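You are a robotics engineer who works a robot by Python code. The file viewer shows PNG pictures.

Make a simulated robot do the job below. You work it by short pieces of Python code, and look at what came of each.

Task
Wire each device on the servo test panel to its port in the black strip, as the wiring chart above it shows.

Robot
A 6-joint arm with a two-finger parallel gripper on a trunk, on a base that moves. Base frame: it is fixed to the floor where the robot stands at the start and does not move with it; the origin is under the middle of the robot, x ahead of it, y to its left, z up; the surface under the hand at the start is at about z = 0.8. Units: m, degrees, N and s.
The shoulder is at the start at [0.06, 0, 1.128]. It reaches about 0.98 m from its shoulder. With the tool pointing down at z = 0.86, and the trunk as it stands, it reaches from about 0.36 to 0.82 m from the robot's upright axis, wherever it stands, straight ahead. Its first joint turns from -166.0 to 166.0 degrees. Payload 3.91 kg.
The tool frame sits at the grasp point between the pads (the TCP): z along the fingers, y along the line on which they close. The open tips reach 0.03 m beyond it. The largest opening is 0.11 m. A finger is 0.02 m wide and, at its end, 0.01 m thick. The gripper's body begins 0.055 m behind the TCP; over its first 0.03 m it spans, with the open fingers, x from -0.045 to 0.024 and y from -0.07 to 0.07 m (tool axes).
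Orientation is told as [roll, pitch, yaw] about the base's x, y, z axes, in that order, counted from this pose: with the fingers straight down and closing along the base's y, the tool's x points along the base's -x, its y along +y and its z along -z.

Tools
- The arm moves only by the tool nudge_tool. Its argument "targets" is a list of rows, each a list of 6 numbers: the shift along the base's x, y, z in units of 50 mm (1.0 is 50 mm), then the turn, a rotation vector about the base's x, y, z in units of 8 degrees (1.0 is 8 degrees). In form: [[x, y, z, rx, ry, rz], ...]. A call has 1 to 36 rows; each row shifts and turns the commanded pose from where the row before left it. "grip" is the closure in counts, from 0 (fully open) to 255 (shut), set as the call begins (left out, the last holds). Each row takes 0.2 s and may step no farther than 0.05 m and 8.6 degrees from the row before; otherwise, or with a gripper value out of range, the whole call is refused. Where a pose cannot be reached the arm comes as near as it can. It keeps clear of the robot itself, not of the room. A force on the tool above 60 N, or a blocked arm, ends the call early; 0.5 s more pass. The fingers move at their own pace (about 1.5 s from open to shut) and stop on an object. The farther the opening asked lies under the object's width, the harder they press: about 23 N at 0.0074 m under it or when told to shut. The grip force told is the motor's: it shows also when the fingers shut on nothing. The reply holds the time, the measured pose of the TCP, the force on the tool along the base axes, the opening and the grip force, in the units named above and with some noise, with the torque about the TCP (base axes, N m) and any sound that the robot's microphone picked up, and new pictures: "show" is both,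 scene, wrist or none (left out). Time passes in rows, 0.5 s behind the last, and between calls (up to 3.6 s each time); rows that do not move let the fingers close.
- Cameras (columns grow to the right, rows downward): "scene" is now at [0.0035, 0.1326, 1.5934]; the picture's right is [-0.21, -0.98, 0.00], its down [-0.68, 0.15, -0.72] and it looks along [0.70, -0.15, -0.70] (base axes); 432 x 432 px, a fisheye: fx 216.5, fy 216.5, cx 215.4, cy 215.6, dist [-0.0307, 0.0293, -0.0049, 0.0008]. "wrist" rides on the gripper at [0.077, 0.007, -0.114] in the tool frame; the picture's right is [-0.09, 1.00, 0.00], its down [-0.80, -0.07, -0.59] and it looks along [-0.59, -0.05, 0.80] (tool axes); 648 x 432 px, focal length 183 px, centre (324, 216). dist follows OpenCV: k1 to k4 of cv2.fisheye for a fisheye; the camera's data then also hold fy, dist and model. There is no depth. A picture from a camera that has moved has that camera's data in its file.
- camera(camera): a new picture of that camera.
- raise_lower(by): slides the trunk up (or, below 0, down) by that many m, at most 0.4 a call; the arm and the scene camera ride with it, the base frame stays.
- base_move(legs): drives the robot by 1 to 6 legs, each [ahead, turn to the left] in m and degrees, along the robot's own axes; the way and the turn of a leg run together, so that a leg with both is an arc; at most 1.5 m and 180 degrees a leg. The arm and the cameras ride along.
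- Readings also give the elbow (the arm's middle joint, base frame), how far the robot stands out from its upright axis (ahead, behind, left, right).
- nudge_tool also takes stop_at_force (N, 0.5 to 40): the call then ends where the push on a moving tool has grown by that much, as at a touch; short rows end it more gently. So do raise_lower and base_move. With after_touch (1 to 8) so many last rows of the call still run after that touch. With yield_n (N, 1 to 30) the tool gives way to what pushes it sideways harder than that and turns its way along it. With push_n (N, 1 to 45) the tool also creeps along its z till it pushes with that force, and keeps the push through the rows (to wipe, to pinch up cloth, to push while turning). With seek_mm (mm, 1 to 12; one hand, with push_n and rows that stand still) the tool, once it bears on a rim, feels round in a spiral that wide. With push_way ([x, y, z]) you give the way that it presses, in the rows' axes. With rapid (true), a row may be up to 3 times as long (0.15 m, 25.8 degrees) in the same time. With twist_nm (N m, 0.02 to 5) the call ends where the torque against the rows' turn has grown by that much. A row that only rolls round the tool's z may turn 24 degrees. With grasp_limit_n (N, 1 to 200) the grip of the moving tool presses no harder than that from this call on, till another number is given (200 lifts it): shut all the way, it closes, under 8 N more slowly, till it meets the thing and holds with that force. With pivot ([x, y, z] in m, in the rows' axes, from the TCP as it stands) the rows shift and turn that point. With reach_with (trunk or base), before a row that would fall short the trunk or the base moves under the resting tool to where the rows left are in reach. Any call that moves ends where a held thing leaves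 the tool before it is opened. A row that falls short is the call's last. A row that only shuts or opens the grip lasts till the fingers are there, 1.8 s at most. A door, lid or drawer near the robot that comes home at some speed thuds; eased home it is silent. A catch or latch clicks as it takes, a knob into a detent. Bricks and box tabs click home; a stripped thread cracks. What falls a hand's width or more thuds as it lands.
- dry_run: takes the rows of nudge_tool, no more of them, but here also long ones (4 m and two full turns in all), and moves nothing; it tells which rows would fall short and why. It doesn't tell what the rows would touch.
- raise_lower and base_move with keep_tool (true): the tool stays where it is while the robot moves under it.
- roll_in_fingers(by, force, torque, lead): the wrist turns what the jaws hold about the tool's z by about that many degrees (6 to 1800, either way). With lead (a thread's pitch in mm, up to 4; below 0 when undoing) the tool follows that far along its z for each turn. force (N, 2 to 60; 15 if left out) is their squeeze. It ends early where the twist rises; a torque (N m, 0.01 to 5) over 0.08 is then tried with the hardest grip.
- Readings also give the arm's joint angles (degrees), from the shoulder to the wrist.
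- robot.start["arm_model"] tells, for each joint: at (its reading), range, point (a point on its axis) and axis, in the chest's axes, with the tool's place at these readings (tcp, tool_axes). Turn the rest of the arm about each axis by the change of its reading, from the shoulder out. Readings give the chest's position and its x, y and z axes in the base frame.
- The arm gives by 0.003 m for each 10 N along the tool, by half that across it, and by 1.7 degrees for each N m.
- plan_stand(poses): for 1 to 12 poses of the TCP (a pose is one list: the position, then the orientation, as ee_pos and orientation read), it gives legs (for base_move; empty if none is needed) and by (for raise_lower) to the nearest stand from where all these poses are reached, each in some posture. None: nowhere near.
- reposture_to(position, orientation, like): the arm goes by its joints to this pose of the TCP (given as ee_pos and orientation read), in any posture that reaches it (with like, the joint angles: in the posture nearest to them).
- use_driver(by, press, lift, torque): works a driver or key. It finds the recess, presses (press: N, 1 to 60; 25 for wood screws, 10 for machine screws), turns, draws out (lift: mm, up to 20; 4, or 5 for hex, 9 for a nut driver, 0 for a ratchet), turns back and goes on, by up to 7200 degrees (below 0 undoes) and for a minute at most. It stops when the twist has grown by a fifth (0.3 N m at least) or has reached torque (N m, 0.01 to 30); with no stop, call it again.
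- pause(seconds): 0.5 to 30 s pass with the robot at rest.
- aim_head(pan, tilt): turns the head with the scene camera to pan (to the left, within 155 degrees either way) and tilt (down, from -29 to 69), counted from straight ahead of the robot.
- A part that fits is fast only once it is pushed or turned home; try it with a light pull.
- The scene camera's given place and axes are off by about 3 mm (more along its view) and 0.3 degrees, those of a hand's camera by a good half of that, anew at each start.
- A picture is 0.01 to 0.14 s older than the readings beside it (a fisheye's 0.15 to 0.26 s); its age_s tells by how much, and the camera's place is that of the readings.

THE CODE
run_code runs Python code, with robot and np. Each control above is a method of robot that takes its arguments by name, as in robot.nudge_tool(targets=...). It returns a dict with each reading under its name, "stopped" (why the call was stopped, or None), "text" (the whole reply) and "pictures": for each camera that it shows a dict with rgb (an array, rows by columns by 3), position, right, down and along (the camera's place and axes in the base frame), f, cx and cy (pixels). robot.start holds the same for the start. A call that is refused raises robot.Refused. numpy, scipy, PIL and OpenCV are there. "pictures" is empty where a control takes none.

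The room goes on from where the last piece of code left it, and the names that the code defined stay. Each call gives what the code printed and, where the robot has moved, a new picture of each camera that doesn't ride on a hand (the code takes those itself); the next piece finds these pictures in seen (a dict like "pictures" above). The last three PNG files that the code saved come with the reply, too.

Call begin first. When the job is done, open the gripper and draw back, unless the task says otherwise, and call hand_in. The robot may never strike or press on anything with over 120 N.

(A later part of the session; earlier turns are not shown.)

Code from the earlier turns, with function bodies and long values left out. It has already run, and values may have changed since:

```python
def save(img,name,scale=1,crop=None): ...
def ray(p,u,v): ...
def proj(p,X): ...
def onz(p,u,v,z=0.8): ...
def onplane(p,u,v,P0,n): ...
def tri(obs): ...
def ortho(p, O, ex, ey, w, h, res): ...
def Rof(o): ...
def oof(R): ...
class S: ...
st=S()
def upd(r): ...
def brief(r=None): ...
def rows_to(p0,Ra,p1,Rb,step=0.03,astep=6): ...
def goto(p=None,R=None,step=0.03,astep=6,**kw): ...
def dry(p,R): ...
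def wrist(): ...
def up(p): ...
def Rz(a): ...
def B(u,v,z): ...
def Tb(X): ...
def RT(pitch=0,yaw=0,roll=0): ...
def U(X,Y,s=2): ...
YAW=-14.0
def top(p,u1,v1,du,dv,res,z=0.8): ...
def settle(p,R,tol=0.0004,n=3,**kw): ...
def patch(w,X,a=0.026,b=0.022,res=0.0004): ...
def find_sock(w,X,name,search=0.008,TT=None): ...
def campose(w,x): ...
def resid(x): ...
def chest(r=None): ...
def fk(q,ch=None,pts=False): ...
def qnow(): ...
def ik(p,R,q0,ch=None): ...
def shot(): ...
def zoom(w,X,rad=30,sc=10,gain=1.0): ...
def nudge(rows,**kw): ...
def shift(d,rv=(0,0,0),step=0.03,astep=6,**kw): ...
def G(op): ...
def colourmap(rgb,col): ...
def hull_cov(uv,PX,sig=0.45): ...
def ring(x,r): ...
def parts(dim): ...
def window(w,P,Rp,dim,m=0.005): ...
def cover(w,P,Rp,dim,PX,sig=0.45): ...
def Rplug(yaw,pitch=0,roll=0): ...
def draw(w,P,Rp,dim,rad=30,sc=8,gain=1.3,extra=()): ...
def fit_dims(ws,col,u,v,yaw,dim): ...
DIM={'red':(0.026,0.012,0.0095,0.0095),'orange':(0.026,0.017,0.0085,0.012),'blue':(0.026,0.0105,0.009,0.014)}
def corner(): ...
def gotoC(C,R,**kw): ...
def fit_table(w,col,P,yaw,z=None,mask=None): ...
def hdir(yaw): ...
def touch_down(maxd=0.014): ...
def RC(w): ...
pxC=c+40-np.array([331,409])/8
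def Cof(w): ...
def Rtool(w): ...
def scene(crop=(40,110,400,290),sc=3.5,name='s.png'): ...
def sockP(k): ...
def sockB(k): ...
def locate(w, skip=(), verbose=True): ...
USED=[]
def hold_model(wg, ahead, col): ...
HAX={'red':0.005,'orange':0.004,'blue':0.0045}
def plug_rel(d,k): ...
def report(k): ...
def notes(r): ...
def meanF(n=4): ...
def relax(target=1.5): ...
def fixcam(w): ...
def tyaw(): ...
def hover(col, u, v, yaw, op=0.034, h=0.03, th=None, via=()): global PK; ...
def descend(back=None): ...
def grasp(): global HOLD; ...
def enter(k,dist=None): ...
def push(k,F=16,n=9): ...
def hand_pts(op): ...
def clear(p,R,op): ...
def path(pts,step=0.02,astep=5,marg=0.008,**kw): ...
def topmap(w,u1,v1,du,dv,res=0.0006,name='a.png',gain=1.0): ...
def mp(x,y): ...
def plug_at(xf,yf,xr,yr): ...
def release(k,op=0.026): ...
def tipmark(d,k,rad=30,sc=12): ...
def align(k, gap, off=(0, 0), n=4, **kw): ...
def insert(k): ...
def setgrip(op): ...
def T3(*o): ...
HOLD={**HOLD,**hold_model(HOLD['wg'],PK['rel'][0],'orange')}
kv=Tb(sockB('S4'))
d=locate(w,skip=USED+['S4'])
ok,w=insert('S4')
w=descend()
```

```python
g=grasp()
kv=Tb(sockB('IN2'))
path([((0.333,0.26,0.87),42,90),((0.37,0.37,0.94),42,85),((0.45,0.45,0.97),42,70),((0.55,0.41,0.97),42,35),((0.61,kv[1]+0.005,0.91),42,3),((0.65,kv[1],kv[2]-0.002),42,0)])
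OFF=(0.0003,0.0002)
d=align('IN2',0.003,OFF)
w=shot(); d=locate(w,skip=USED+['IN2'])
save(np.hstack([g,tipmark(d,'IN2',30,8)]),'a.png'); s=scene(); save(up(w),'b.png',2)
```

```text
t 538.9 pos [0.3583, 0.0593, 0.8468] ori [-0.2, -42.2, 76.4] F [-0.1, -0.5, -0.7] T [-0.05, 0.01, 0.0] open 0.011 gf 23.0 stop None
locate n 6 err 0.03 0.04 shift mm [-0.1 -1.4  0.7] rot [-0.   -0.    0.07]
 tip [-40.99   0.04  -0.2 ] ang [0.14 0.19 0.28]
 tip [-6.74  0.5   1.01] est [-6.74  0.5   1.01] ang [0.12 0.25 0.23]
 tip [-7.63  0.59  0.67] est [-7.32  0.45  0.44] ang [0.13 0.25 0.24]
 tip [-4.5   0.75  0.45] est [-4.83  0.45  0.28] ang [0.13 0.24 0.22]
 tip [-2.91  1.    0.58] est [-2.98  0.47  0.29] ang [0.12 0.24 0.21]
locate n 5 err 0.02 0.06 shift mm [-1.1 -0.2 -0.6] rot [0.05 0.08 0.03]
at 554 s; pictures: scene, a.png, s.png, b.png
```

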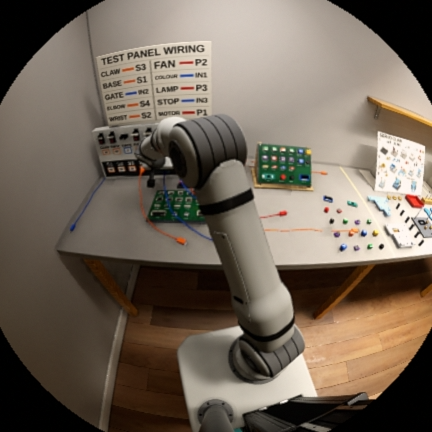

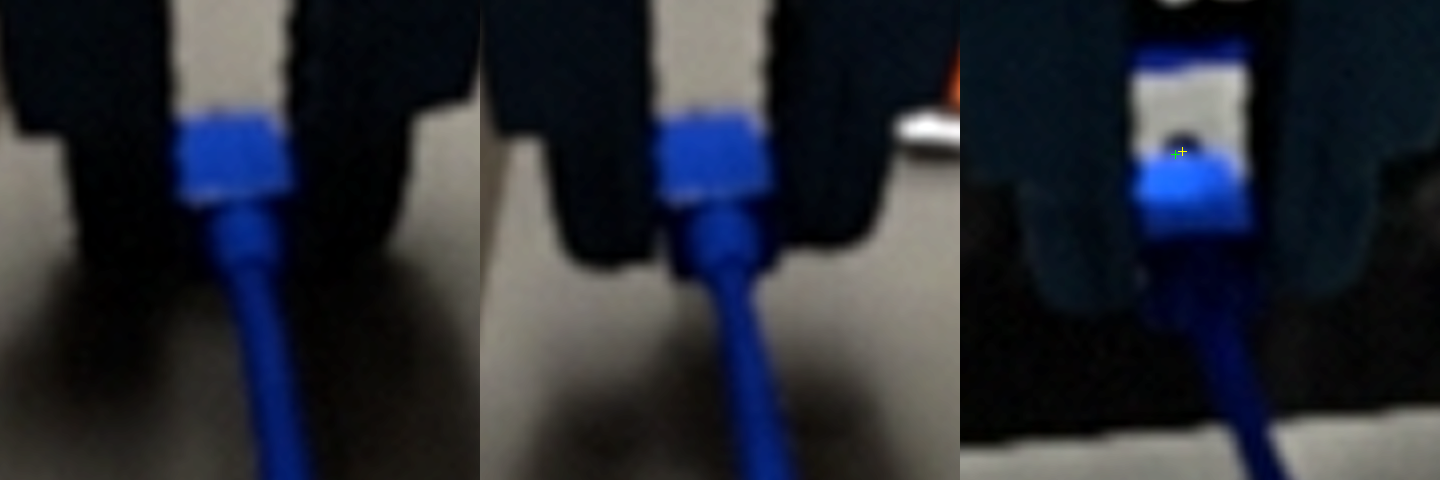

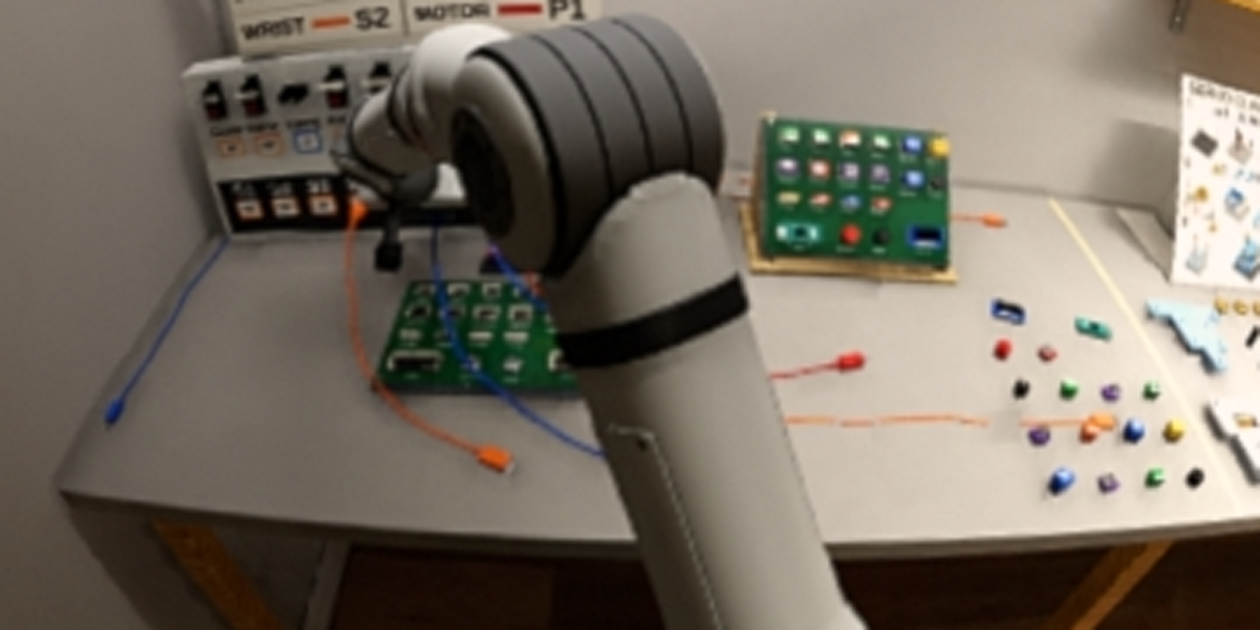

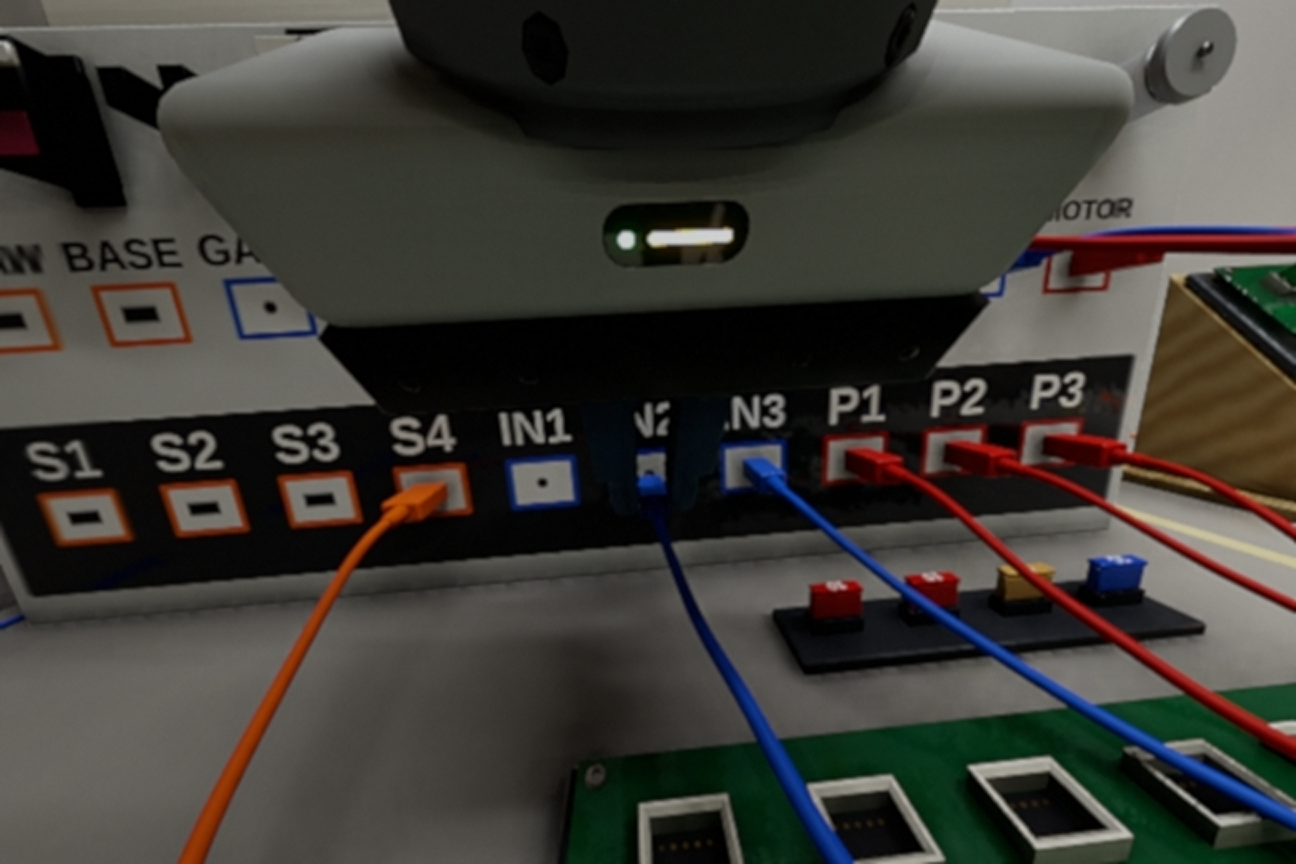

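```python
ok,w=insert('IN2'); print(ok)
save(zoom(w,sockB('IN2'),50,8,1.8),'b.png')
if ok:
    path([((0.60,0.38,0.96),35,0),((0.47,0.53,0.96),15,35)],grip=G(0.11))
    wl1=shot(); save(up(wl1),'a.png',2); print(st.r['joint angles'])
    topmap(wl1,0.90,0.80,0.62,0.45,0.0007,name='c.png',gain=1.8)
```

```text
["stopped in row 20: the force on the tool changed by as much as was asked; the commanded pose now lies on the row's line, as far along as the tool got"] F [-1.3  2.8  0.9]
 tip [8.24 0.07 0.49] ang [0.23 0.71 0.61] F [-0.6  2.2 -0.2] open 0.011
['heard: snap'] F [-17.    3.1  -1.1]
 tip [13.72  0.15  0.32] ang [0.25 1.29 0.61] F [-15.5   4.1  -0.4] open 0.011
[] F [-15.7   3.8  -1.5]
 tip [13.74  0.15  0.31] ang [0.26 1.3  0.6 ] F [-15.8   3.8  -0.9] open 0.011
C to panel [-23.8  -0.2  -2.4]
 tip [13.38  0.04  0.59] ang [0.1  0.61 0.28] F [ 2.3  0.1 -1.2] open 0.011
[] F [-0.7 -0.1 -0.6]
True
[-38.8, 30.8, 0.0, 62.3, -5.1, 72.5, 19.1]
at 576 s; pictures: scene, b.png, a.png, c.png
```

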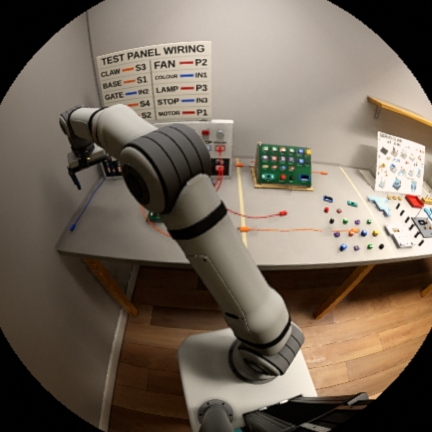

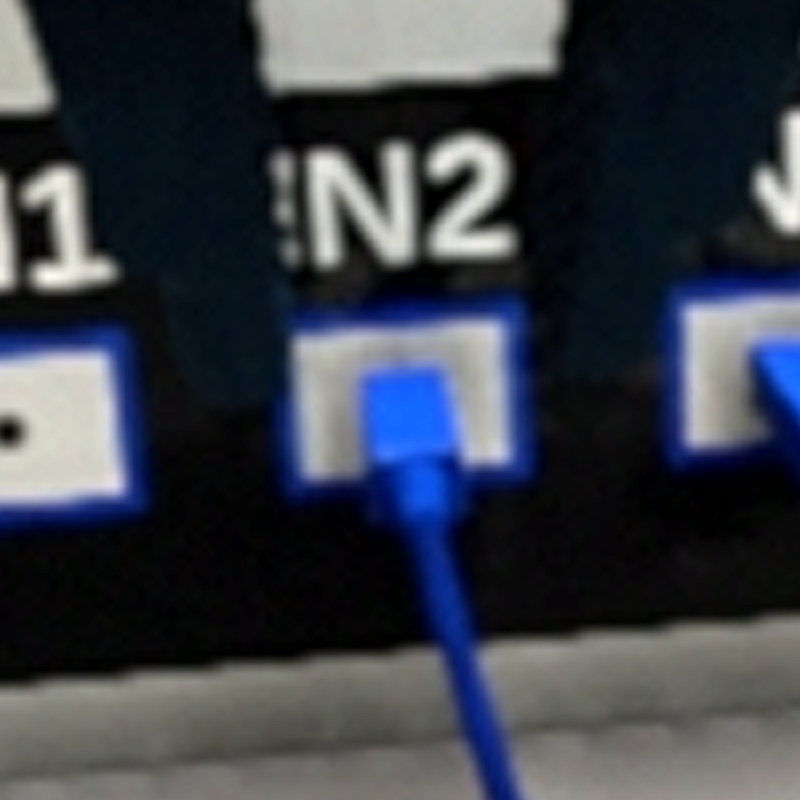

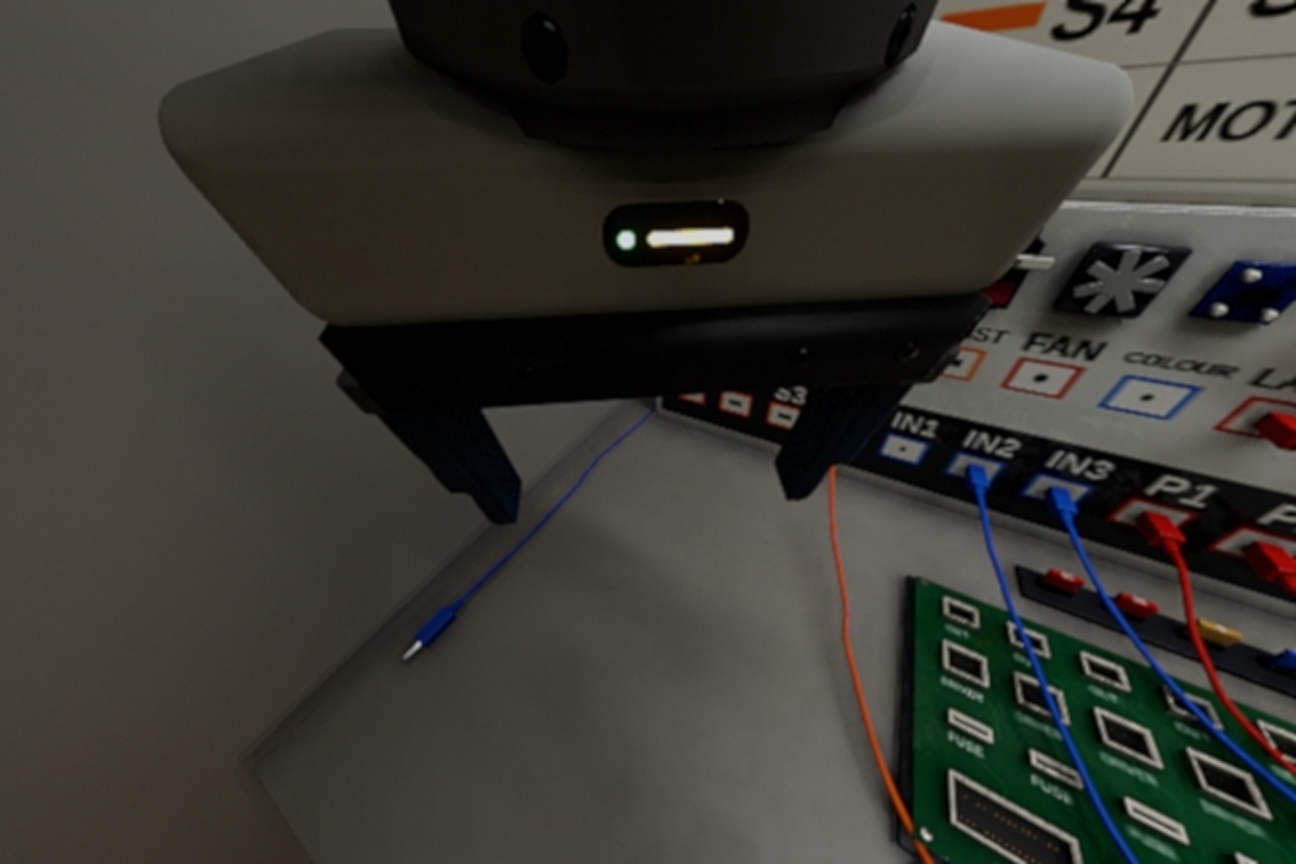

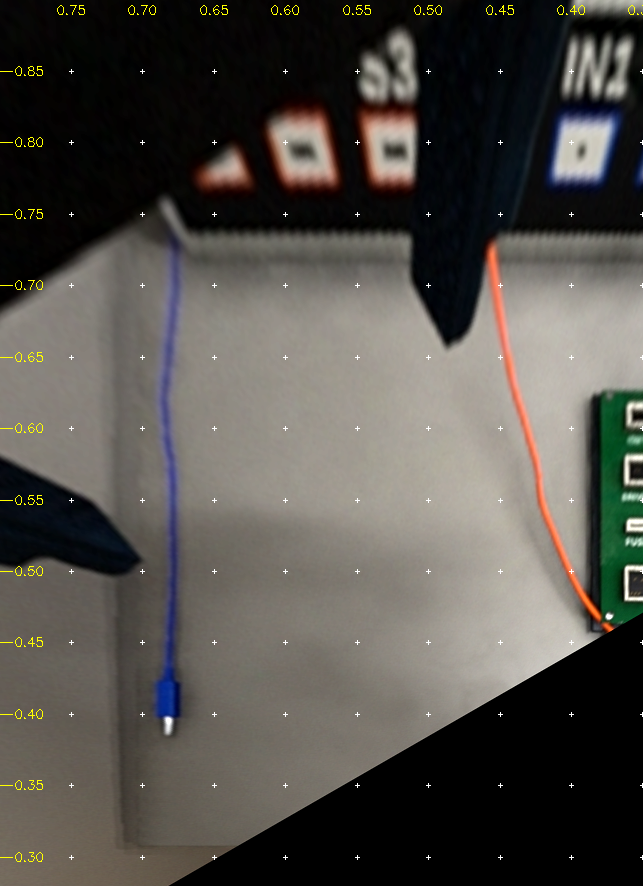

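```python
setgrip(0.0)
path([((0.44,0.60,0.90),30,80),((0.435,0.665,0.835),30,90)])
w=shot(); save(up(w),'a.png',2); topmap(w,0.55,0.76,0.25,0.2,0.0003,name='b.png',gain=1.8); print(Tb(Cof(w)),Tb(corner()))
```

```text
[0.4368 0.6628 0.8332] [0.4363 0.6638 0.833 ]
at 581 s; pictures: scene, a.png, b.png
```

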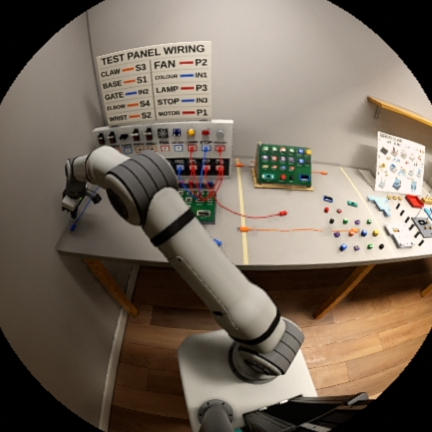

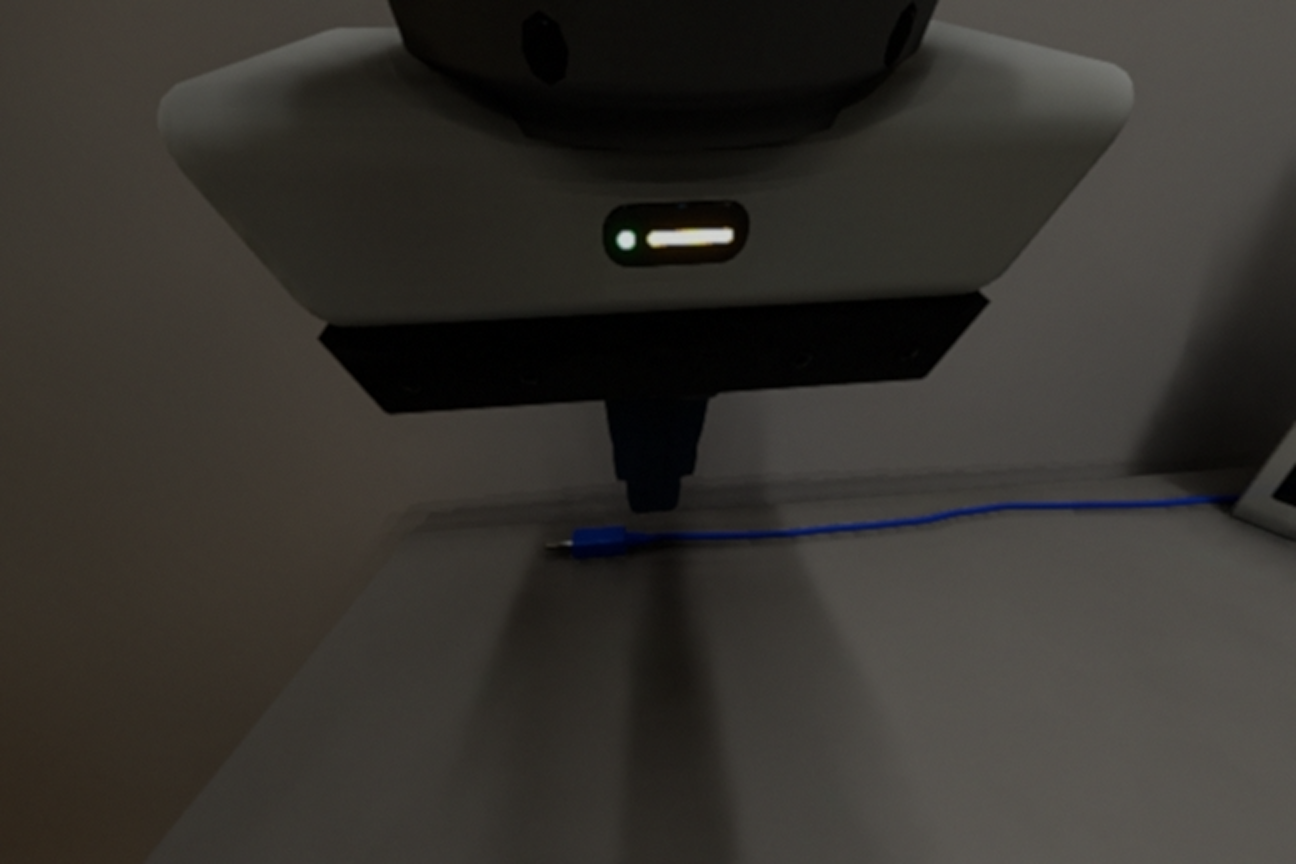

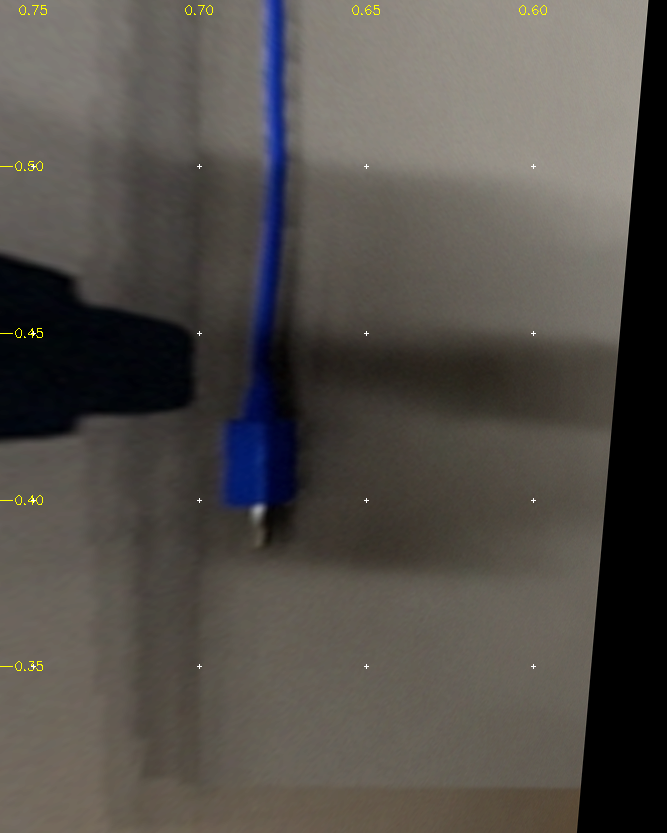

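```python
shift(B(0.001,0,-0.018))
r=shift(B(0,0.0285,0),step=0.002,stop_at_force=2.5); notes(r); print(Tb(corner()))
r=touch_down(0.02); notes(r); print(Tb(corner()))
w=shot(); z1=zoom(w,pxC,60,6,2.2)
if corner()[2]<0.8025:
    shift([0,0,0.0006])
    r=shift(B(-0.005,-0.11,0),step=0.004,stop_at_force=6); notes(r); print(Tb(corner()))
    w=shot(); z2=zoom(w,pxC,60,6,2.2); save(np.hstack([z1,z2]),'a.png')
else: save(z1,'a.png')
```

```text
[] F [-0.8 -0.2  0.1]
[0.4367 0.6933 0.8154]
["stopped in row 18: the force on the tool changed by as much as was asked; the commanded pose now lies on the row's line, as far along as the tool got"] F [ 0.2 -0.6  0.7]
[0.4366 0.6936 0.8006]
[] F [-0.2  0.4  0. ]
[0.4327 0.5824 0.8013]
at 597 s; pictures: scene, a.png
```

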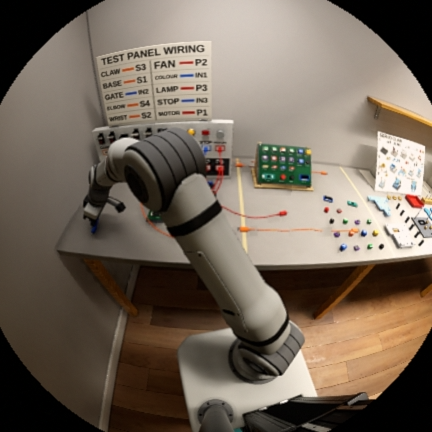

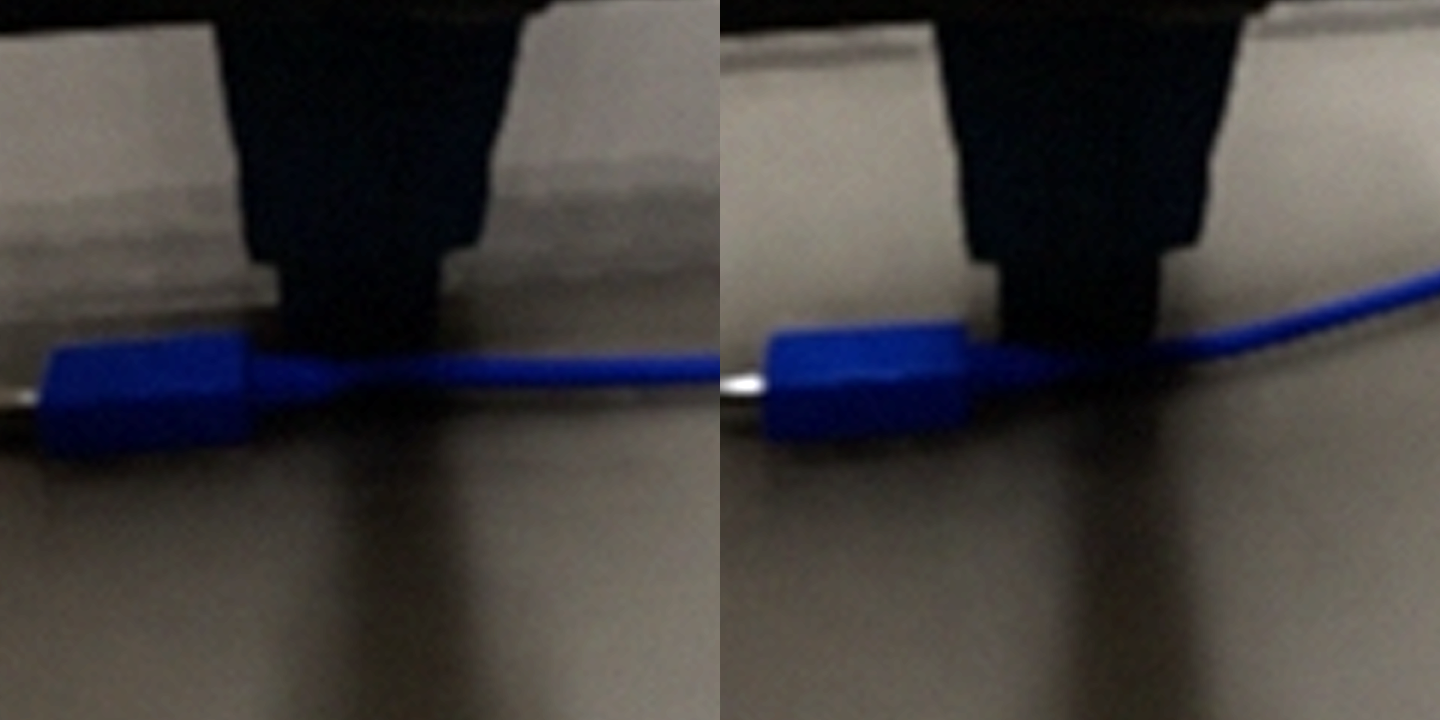

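```python
c=Tb(corner())
path([((c[0]-0.015,c[1]-0.035,c[2]),30,50)],step=0.003,astep=3,stop_at_force=6)
shift(hdir(50)*0.006+[0,0,0.004]); shift([0,0,0.04],step=0.01)
path([((0.44,0.52,0.95),10,45)],grip=G(0.11))
w=shot(); topmap(w,0.75,0.76,0.47,0.55,0.0006,gain=1.6)
```

```text
at 604 s; pictures: scene, a.png
```

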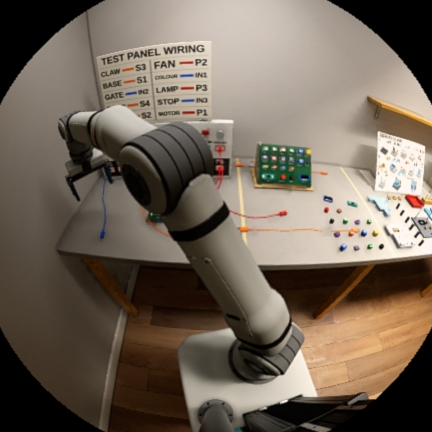

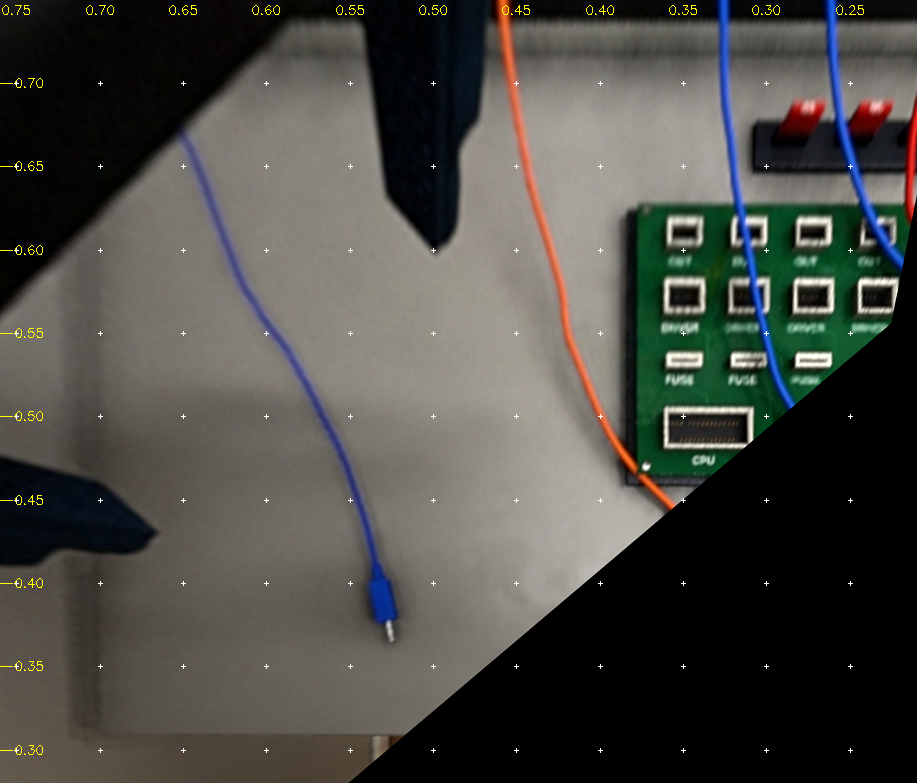

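```python
u,v,ya=plug_at(387,622,379,577); ya%=360; print(u,v,ya)
def tyaw(ref=None):
    y=st.R[:,1]; a=np.degrees(np.arctan2(-y[0],y[1]))-YAW; ref=PK['yaw'] if ref is None else ref
    return (a-ref+180)%360-180+ref
setgrip(0.03)
w=hover('blue',u,v,ya,op=0.03,via=[((0.42,0.52,0.93),15,100),((0.40,0.52,0.90),28,155)])
save(up(w),'a.png',2)
w=descend(); save(np.hstack([PK['im'],PK['im2']]),'b.png')
```

```text
0.3768 0.5278 190.08059798754212
Traceback (most recent call last):
  File "code63", line 7, in <module>
    w=hover('blue',u,v,ya,op=0.03,via=[((0.42,0.52,0.93),15,100),((0.40,0.52,0.90),28,155)])
  File "code32", line 10, in hover
    path(list(via)+[((C[0],C[1],ZT+h+0.03),th,yaw),((C[0],C[1],ZT+h),th,yaw)],grip=G(op))
    ~~~~^^^^^^^^^^^^^^^^^^^^^^^^^^^^^^^^^^^^^^^^^^^^^^^^^^^^^^^^^^^^^^^^^^^^^^^^^^^^^^^^^
  File "code38", line 26, in path
    if e>0.01 or (q<QR[:,0]).any() or (q>QR[:,1]).any(): raise RuntimeError(f'reach {c} q {np.round(q)} e {e:.3f}')
                                                         ^^^^^^^^^^^^^^^^^^^^^^^^^^^^^^^^^^^^^^^^^^^^^^^^^^^^^^^^^^
RuntimeError: reach (np.float64(0.397968093917397), np.float64(0.531563216696426), 0.8605) q [ -34.   58.   37.   28.  118. -136.] e 0.000
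at 606 s; pictures: scene
```

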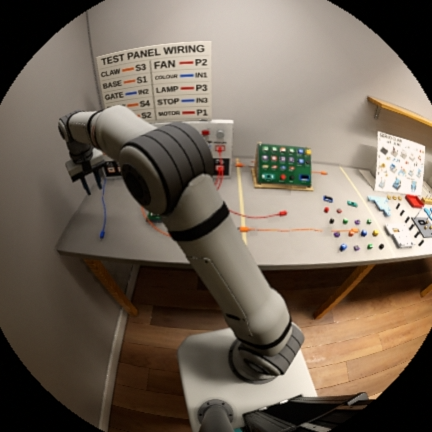

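```python
r=upd(robot.raise_lower(by=0.17,keep_tool=True)); brief(); print(r['chest position'],r['joint angles'])
w=hover('blue',u,v,ya,op=0.03,via=[((0.42,0.52,0.93),15,100),((0.40,0.52,0.90),28,155)])
save(up(w),'a.png',2)
w=descend(); save(np.hstack([PK['im'],PK['im2']]),'b.png')
```

```text
t 608.7 pos [0.5555, 0.4017, 0.9785] ori [0.0, -9.9, 31.1] F [0.0, 1.0, -0.6] T [0.0, -0.01, -0.01] open 0.0303 gf 0.1 stop None
[-0.0007, 0.0008, 1.0208] [-39.6, 35.1, 0.0, 83.5, -2.0, 51.6, 9.6]
plug [0.3777 0.5292 0.8047] 192.3 res 0.121 q [-34.3, 67.2, 0.0, 48.6, 24.8, 98.6, -145.5]
 touch z 0.7996 rel mm [25.3 -2.7  4.2] yaw -0.1 res 0.142
 touch z 0.7995 rel mm [20.8  0.3  4.2] yaw -0.1 res 0.144
at 624 s; pictures: scene, a.png, b.png
```

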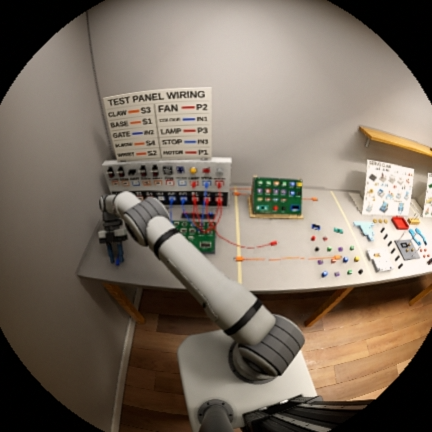

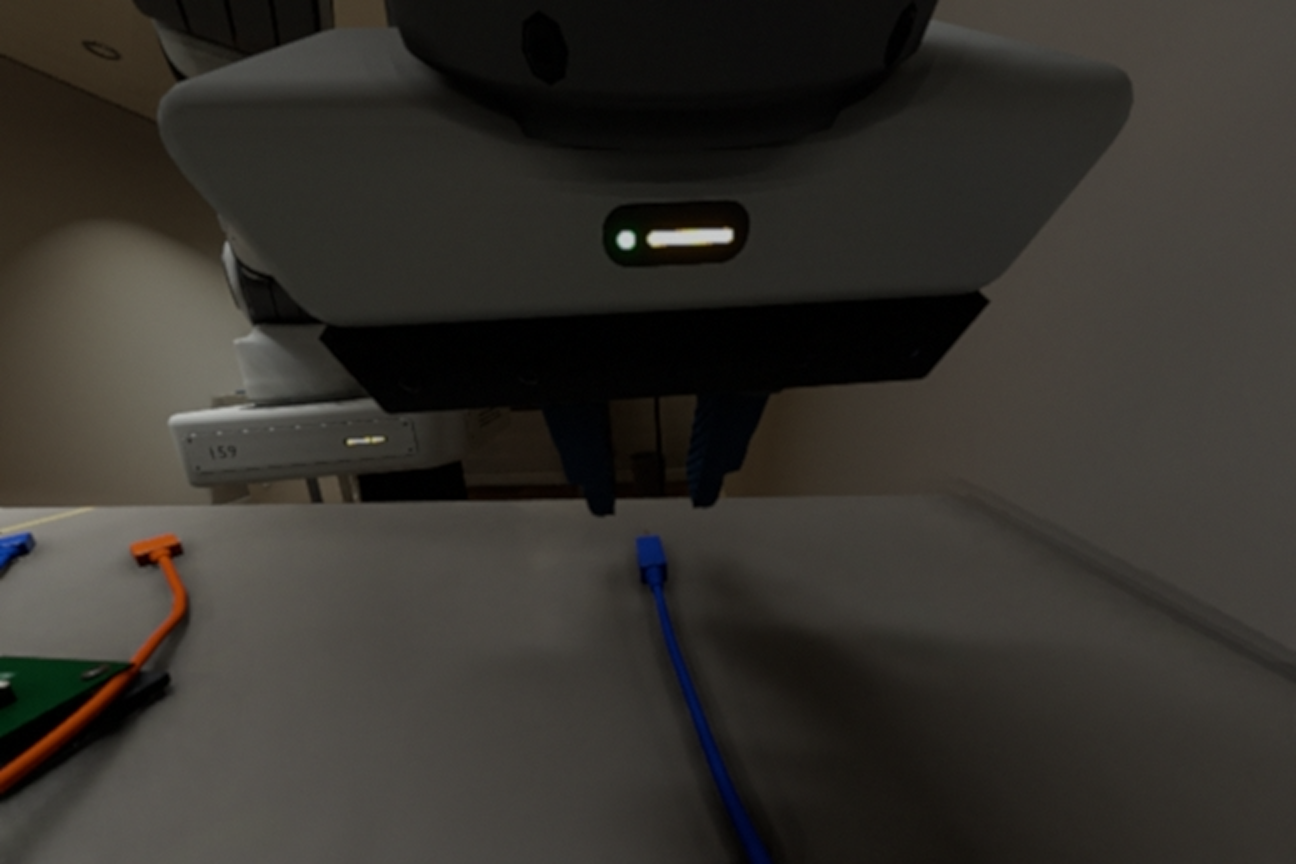

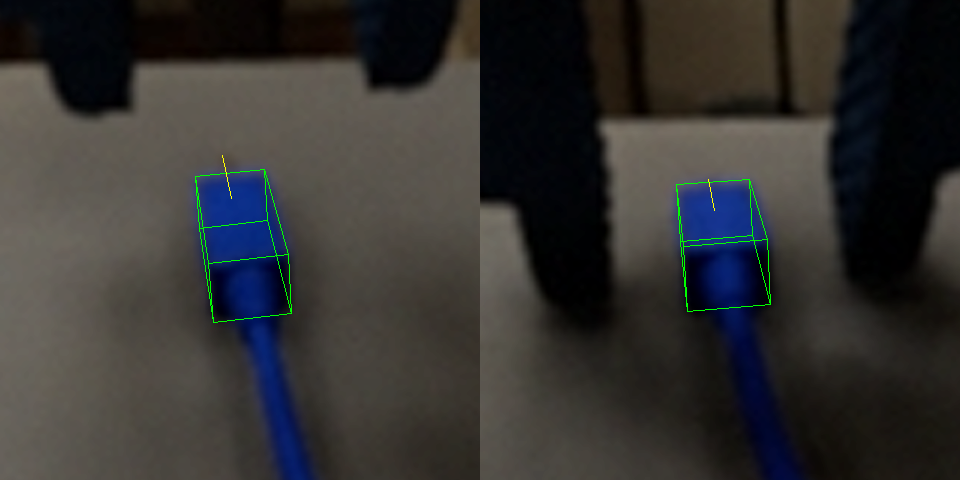

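```python
g=grasp()
path([((0.38,0.56,0.86),42,188),((0.26,0.56,0.87),42,185)],step=0.005,stop_at_force=3); brief()
path([((0.26,0.45,0.90),42,185)],step=0.005,stop_at_force=3); brief()
s=scene(); save(g,'a.png')
```

```text
t 627.8 pos [0.5237, 0.4218, 0.849] ori [-0.1, -42.1, 178.5] F [0.2, -0.9, 0.7] T [-0.02, 0.04, -0.02] open 0.0108 gf 23.1 stop None
t 635.2 pos [0.3996, 0.4775, 0.9005] ori [0.1, -42.0, 170.9] F [0.4, -0.2, -0.3] T [0.0, -0.01, 0.01] open 0.0108 gf 23.4 stop None
t 640.3 pos [0.3755, 0.3722, 0.9272] ori [0.1, -42.0, 170.9] F [0.2, -1.0, 0.6] T [0.04, -0.04, 0.01] open 0.0108 gf 22.8 stop None
at 640 s; pictures: scene, s.png, a.png
```

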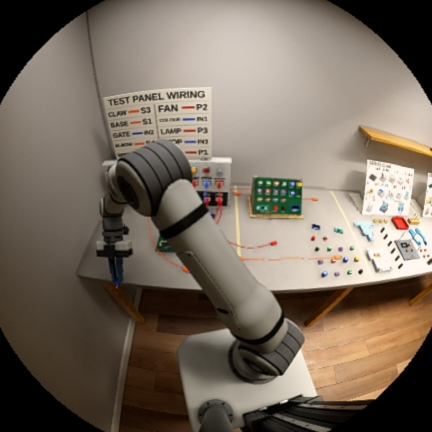

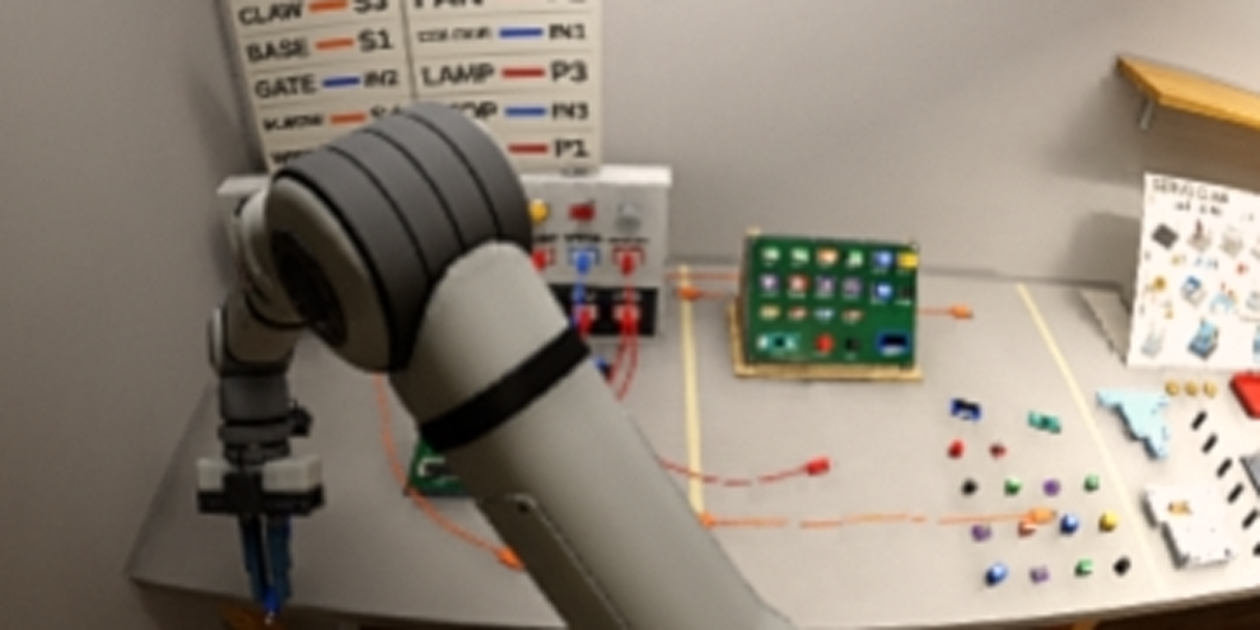

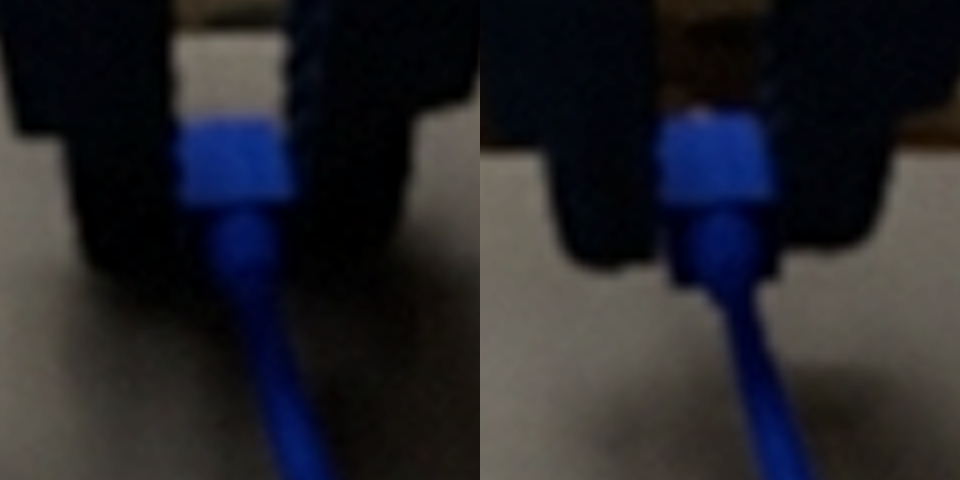

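```python
path([((0.32,0.47,1.0),42,150),((0.40,0.50,1.13),42,100),((0.44,0.52,1.25),42,50),((0.46,0.52,1.31),42,0)],step=0.008,astep=3)
robot.pause(seconds=4); brief()
s=scene((20,60,300,320),4)
```

```text
t 655.2 pos [0.5588, 0.3946, 1.3368] ori [0.0, -41.9, -13.9] F [0.6, -0.2, -0.2] T [0.0, -0.02, 0.0] open 0.0108 gf 22.6 stop None
at 659 s; pictures: scene, s.png
```

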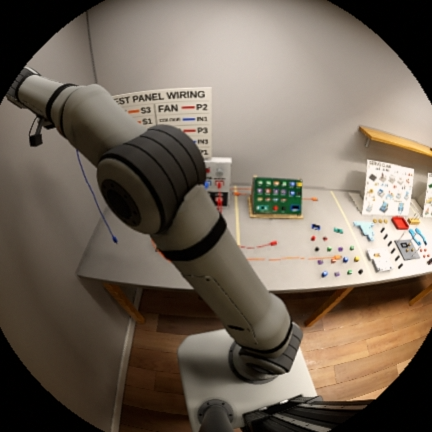

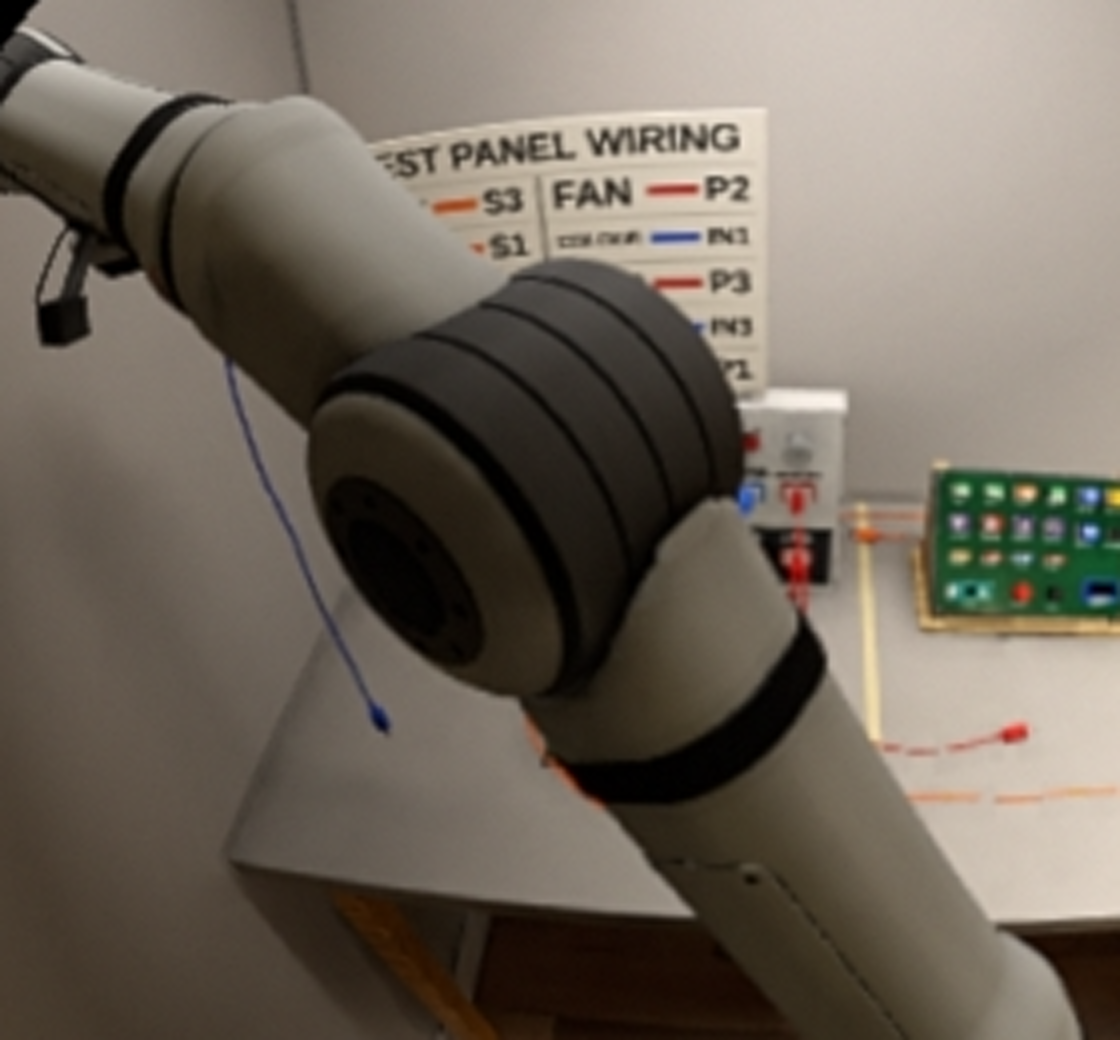

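```python
print('hanging plug',Tb(onplane(s,20+381/4,60+720/4,B(0,0.52,0),B(0,1,0))))
kv=Tb(sockB('IN1'))
path([((0.44,0.56,1.24),42,0),((0.46,0.56,1.20),42,0),((0.55,0.56,1.14),42,0),((0.62,0.54,1.06),42,0)],step=0.008)
s=scene((20,100,300,320),4,'s1.png')
path([((0.64,0.46,0.95),42,0),((0.64,kv[1],0.88),42,0),((0.65,kv[1],kv[2]-0.002),42,0)],step=0.01)
s=scene((20,100,300,320),4,'s2.png'); w=shot(); save(up(w),'a.png',2); print(st.r['joint angles'])
```

```text
hanging plug [0.4302 0.52   0.8987]
[-27.6, 45.2, 0.0, 91.3, -71.2, 28.1, 102.7]
at 676 s; pictures: scene, s1.png, s2.png, a.png
```

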